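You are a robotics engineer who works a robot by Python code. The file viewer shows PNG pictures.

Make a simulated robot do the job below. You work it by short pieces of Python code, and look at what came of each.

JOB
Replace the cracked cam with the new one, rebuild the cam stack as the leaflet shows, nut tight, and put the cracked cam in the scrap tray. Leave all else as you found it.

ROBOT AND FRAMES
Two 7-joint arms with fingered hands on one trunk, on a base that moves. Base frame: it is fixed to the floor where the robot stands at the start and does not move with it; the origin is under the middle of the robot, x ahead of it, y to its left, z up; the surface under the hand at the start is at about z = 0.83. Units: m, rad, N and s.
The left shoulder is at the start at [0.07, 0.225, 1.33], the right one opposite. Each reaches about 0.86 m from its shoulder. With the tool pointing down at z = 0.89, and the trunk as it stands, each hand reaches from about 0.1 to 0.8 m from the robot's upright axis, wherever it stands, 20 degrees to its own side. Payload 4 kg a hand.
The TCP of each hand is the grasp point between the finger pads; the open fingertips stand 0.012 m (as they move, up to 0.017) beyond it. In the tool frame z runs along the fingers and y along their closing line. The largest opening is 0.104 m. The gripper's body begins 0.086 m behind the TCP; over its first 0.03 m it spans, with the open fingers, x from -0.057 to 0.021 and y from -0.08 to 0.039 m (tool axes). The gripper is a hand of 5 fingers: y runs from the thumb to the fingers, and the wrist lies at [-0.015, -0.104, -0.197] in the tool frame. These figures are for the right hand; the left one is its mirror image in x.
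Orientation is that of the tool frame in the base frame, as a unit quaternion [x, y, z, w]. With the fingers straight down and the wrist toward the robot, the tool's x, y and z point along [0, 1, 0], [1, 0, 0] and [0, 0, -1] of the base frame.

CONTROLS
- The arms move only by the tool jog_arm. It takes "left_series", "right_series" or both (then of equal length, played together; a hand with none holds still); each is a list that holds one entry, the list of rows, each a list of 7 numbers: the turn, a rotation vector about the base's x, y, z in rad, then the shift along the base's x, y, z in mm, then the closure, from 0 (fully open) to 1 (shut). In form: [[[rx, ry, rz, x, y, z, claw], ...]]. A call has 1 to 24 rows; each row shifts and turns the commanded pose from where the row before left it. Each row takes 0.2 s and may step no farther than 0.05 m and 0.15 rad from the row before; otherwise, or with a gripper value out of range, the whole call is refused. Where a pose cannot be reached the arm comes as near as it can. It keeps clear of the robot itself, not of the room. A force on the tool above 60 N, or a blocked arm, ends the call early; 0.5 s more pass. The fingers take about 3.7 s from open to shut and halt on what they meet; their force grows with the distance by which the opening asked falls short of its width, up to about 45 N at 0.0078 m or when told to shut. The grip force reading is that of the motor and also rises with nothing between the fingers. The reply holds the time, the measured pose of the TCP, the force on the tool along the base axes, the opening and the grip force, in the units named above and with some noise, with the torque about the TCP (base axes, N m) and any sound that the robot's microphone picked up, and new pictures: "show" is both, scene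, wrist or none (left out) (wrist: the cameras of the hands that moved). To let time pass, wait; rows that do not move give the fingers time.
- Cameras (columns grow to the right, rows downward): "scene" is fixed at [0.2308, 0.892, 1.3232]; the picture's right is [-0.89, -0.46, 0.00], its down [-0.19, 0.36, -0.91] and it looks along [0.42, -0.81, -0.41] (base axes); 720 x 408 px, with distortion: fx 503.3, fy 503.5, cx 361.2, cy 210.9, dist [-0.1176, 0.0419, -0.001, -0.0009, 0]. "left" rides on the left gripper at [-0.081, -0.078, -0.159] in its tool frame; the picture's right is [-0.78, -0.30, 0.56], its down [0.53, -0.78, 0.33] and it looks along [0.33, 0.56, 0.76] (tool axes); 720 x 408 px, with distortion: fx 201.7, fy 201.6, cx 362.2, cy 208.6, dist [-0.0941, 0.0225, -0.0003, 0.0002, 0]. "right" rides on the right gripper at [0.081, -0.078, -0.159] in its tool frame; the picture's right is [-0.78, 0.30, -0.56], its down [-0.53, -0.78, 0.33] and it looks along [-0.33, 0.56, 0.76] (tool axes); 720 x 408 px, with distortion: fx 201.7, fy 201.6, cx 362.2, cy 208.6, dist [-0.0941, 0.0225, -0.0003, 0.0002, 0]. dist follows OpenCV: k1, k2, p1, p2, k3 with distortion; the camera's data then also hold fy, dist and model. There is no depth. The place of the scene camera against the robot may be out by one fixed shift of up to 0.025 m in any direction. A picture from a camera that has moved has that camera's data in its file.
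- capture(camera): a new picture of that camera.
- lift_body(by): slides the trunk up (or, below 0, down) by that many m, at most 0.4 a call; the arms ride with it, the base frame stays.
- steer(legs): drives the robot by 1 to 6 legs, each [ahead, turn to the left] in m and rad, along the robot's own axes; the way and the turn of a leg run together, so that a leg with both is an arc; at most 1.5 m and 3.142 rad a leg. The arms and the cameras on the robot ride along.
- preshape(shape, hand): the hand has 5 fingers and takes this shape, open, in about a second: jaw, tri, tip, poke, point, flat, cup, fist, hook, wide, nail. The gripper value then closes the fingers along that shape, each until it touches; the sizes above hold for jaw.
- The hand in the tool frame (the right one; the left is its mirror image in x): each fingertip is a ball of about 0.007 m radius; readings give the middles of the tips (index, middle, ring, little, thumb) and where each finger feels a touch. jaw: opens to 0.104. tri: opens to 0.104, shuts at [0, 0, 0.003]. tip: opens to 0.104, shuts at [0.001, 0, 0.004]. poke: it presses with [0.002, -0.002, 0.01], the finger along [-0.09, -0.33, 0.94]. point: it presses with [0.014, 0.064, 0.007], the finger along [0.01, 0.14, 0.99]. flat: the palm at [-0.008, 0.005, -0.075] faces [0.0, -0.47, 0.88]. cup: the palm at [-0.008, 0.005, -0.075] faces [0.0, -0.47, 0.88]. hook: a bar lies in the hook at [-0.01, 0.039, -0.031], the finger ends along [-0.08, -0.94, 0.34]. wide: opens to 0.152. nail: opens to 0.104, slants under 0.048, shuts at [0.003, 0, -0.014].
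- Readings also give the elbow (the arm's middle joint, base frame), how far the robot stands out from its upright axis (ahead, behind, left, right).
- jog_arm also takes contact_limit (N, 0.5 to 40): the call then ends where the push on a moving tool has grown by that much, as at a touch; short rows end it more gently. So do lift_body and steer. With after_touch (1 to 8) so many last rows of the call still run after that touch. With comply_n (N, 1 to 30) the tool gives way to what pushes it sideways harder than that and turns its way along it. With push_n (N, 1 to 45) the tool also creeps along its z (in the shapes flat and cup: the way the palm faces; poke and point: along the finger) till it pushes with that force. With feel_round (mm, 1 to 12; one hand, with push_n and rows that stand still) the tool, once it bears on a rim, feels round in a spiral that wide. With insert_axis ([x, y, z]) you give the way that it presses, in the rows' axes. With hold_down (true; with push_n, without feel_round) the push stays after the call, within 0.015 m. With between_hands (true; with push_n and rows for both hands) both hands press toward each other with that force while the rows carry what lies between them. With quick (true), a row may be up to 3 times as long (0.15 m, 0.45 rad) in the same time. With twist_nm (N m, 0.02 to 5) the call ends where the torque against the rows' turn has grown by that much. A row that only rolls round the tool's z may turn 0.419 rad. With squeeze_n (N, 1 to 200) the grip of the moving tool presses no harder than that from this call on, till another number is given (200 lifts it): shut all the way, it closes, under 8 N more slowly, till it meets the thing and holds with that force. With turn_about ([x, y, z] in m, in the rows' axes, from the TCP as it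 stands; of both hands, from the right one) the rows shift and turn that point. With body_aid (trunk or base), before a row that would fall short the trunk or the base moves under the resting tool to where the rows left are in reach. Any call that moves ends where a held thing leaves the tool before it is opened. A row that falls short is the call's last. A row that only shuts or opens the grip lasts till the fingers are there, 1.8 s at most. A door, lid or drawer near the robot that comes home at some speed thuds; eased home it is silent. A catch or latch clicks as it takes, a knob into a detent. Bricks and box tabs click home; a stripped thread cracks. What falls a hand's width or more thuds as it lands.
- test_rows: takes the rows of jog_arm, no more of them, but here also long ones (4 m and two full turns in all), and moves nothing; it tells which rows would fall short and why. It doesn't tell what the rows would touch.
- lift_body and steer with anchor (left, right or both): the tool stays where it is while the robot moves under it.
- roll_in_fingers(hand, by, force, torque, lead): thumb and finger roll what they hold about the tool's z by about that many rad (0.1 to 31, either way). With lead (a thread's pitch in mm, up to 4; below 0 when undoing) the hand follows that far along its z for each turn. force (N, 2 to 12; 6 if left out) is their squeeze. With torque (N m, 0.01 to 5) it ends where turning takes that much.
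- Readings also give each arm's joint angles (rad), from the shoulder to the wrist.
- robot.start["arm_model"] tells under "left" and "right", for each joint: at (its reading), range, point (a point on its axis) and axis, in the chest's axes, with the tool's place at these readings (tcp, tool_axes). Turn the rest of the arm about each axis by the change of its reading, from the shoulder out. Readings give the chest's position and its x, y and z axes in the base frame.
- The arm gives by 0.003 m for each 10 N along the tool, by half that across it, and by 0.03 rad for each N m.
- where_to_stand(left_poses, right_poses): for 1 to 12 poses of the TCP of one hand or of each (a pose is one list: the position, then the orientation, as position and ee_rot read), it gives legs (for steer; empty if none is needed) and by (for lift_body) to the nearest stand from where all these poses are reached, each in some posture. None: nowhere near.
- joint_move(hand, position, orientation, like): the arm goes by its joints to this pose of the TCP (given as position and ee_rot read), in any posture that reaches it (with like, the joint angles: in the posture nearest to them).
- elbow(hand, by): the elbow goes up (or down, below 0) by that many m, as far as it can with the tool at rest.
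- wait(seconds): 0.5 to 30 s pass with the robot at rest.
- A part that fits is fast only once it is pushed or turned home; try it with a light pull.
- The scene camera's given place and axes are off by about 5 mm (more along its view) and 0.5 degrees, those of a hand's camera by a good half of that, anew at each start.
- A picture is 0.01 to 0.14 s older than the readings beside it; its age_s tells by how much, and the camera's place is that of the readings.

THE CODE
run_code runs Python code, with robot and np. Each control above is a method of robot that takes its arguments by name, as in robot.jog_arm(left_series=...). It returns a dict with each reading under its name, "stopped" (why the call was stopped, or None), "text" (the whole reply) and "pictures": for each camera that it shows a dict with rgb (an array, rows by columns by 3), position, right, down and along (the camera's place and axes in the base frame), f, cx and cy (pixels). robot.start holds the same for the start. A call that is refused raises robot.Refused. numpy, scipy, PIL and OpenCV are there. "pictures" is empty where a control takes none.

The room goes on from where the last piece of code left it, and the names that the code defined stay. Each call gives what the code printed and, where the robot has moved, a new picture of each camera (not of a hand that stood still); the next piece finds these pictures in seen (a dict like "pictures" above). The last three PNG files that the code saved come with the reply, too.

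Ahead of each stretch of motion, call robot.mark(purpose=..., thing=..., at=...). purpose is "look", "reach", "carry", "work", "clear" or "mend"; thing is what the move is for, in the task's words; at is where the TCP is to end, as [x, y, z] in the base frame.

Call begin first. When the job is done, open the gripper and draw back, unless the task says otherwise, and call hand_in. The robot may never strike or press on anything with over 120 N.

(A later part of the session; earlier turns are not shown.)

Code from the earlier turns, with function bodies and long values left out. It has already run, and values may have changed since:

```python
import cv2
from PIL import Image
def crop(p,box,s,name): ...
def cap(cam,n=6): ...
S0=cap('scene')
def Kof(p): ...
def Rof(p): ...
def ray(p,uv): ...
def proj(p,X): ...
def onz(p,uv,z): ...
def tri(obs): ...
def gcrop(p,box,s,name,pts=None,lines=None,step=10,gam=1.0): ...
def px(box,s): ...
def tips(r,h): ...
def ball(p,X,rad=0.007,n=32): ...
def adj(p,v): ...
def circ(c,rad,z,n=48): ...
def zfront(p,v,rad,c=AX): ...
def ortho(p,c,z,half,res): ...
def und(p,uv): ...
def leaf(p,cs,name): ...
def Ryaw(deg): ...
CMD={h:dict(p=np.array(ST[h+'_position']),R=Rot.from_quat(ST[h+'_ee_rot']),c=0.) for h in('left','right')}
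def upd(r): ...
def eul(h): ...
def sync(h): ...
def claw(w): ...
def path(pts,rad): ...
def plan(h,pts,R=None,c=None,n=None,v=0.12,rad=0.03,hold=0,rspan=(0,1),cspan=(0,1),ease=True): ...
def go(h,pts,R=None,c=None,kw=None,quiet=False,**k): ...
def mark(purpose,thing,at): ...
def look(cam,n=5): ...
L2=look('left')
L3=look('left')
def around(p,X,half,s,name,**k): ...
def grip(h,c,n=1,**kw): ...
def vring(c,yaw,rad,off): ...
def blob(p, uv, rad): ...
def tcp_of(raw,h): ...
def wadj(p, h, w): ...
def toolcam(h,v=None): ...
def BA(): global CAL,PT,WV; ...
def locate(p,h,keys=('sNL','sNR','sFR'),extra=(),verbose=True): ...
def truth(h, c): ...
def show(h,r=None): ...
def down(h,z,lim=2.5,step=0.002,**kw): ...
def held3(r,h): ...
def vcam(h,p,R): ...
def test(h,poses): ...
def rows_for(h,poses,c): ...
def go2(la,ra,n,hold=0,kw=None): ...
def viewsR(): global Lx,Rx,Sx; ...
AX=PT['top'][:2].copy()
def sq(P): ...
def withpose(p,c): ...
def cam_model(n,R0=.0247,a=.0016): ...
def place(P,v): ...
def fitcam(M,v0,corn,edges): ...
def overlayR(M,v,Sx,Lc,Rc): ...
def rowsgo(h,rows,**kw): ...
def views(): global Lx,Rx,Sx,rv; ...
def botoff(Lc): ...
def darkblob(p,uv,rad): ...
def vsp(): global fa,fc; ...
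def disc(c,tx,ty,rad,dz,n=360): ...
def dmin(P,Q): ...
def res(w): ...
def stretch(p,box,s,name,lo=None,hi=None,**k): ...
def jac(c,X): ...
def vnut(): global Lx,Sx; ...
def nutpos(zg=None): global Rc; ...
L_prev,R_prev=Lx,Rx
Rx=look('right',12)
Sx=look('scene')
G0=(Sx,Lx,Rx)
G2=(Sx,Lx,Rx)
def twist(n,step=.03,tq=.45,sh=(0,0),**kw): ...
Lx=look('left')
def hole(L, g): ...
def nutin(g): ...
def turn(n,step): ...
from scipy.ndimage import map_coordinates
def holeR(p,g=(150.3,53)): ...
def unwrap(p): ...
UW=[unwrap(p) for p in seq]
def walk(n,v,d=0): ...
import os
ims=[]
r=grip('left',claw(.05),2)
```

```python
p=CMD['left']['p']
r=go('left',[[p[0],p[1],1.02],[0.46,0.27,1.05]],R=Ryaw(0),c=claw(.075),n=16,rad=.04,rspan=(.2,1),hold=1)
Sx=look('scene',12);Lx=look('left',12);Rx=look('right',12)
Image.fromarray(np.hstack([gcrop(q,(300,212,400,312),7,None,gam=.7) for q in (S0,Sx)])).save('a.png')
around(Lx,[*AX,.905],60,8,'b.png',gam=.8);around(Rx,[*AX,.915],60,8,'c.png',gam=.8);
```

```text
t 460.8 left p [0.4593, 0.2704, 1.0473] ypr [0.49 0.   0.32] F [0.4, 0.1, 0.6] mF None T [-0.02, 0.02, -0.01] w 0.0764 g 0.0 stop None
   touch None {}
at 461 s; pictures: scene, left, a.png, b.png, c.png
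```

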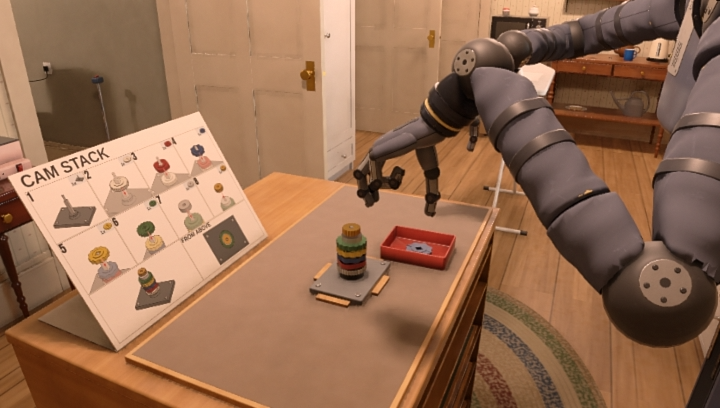

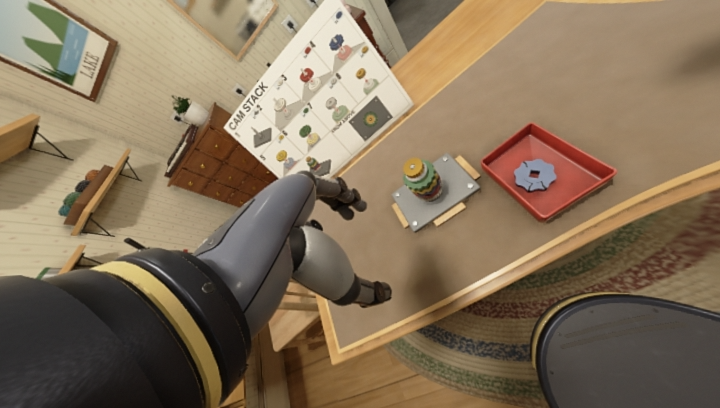

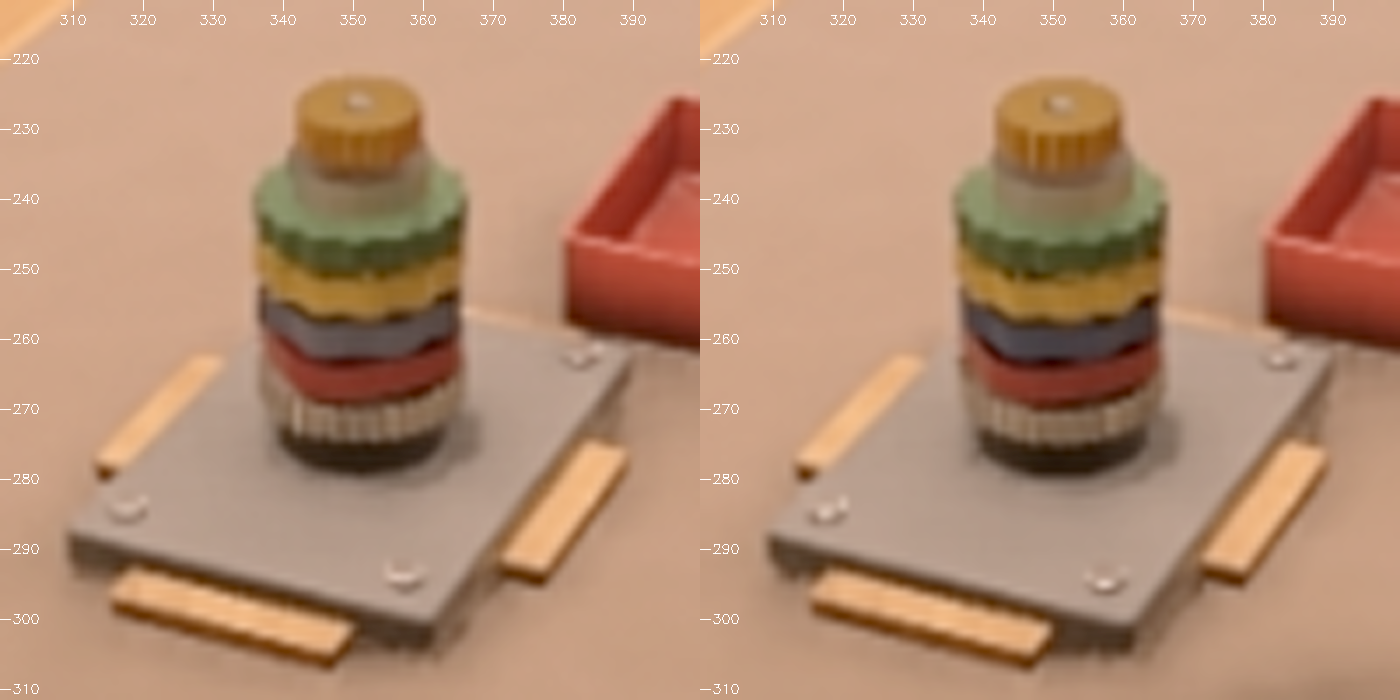

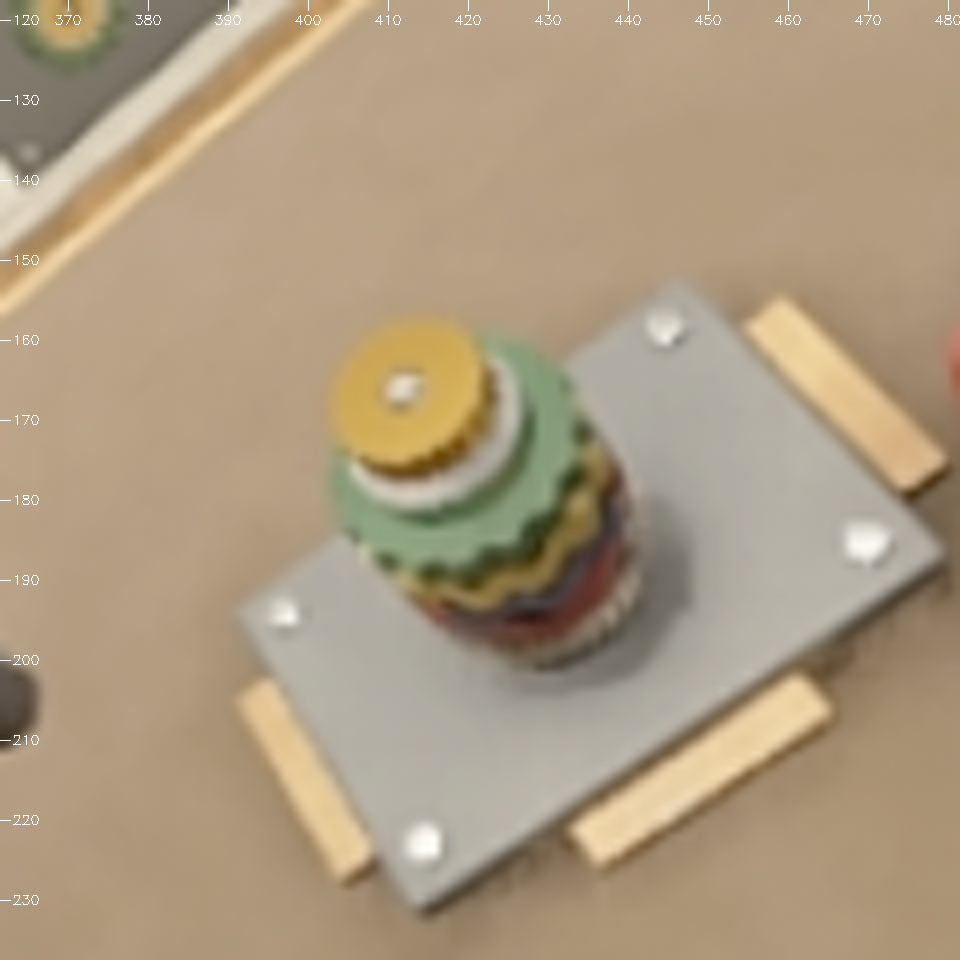

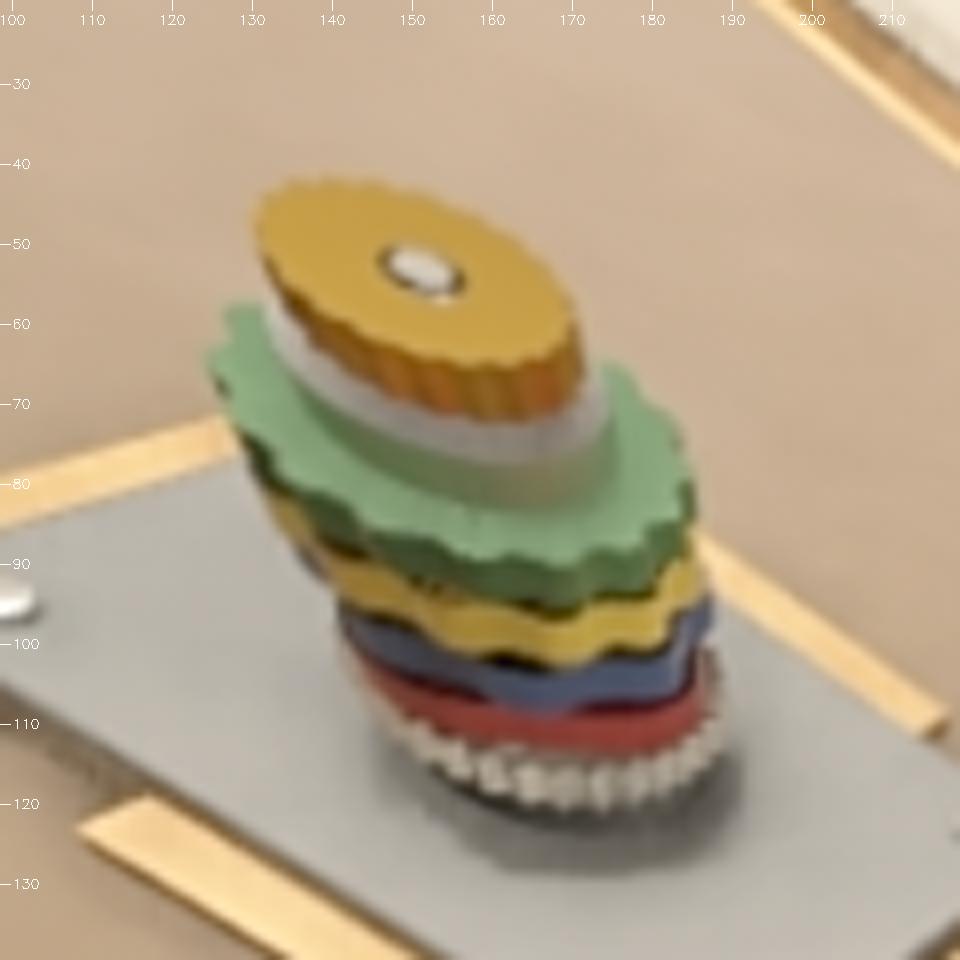

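```python
Image.fromarray(np.vstack([cv2.resize(q['rgb'][100:408,0:520],None,fx=2,fy=2,interpolation=cv2.INTER_CUBIC) for q in (S0,Sx)])).save('a.png')
u=unwrap(Rx);im=np.vstack([UW[-1],np.full((2,720,3),255),u]);Image.fromarray(cv2.resize((255*(np.clip(im,0,255)/255)**.7).astype(np.uint8),None,fx=2,fy=2)).save('b.png')
```

```text
at 461 s; pictures: a.png, b.png
```

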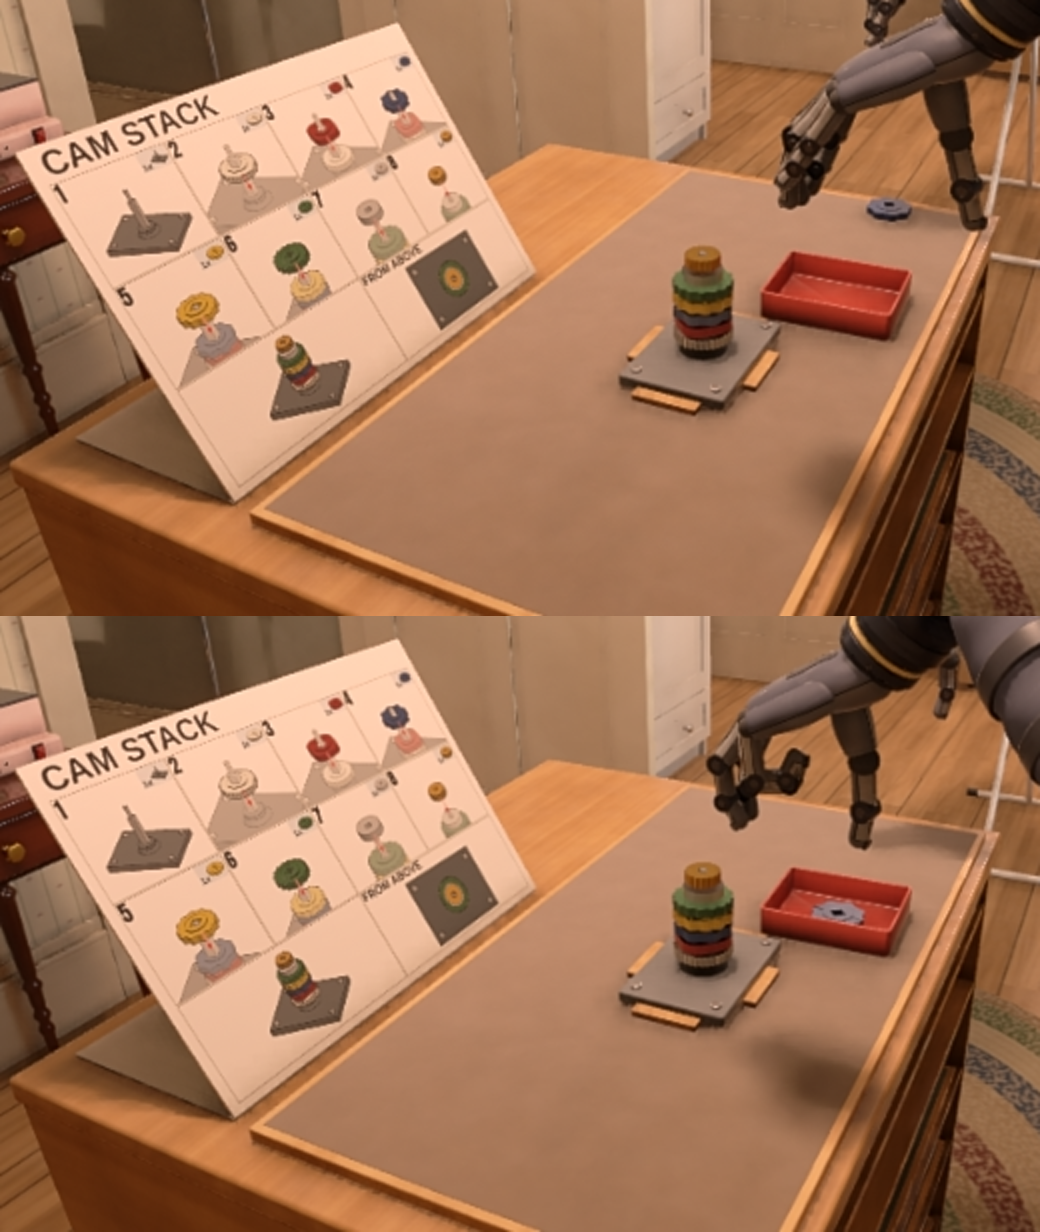

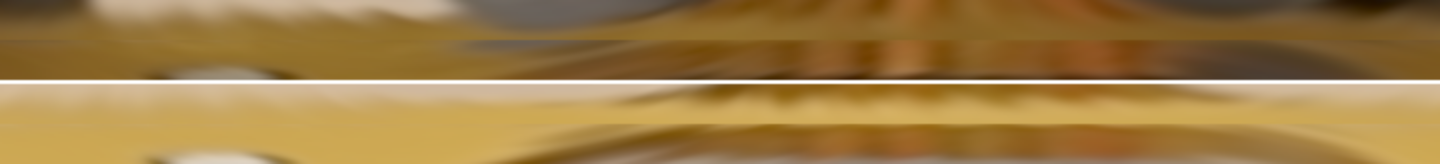

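Request:
hand_in()

```text
Handed in.
```

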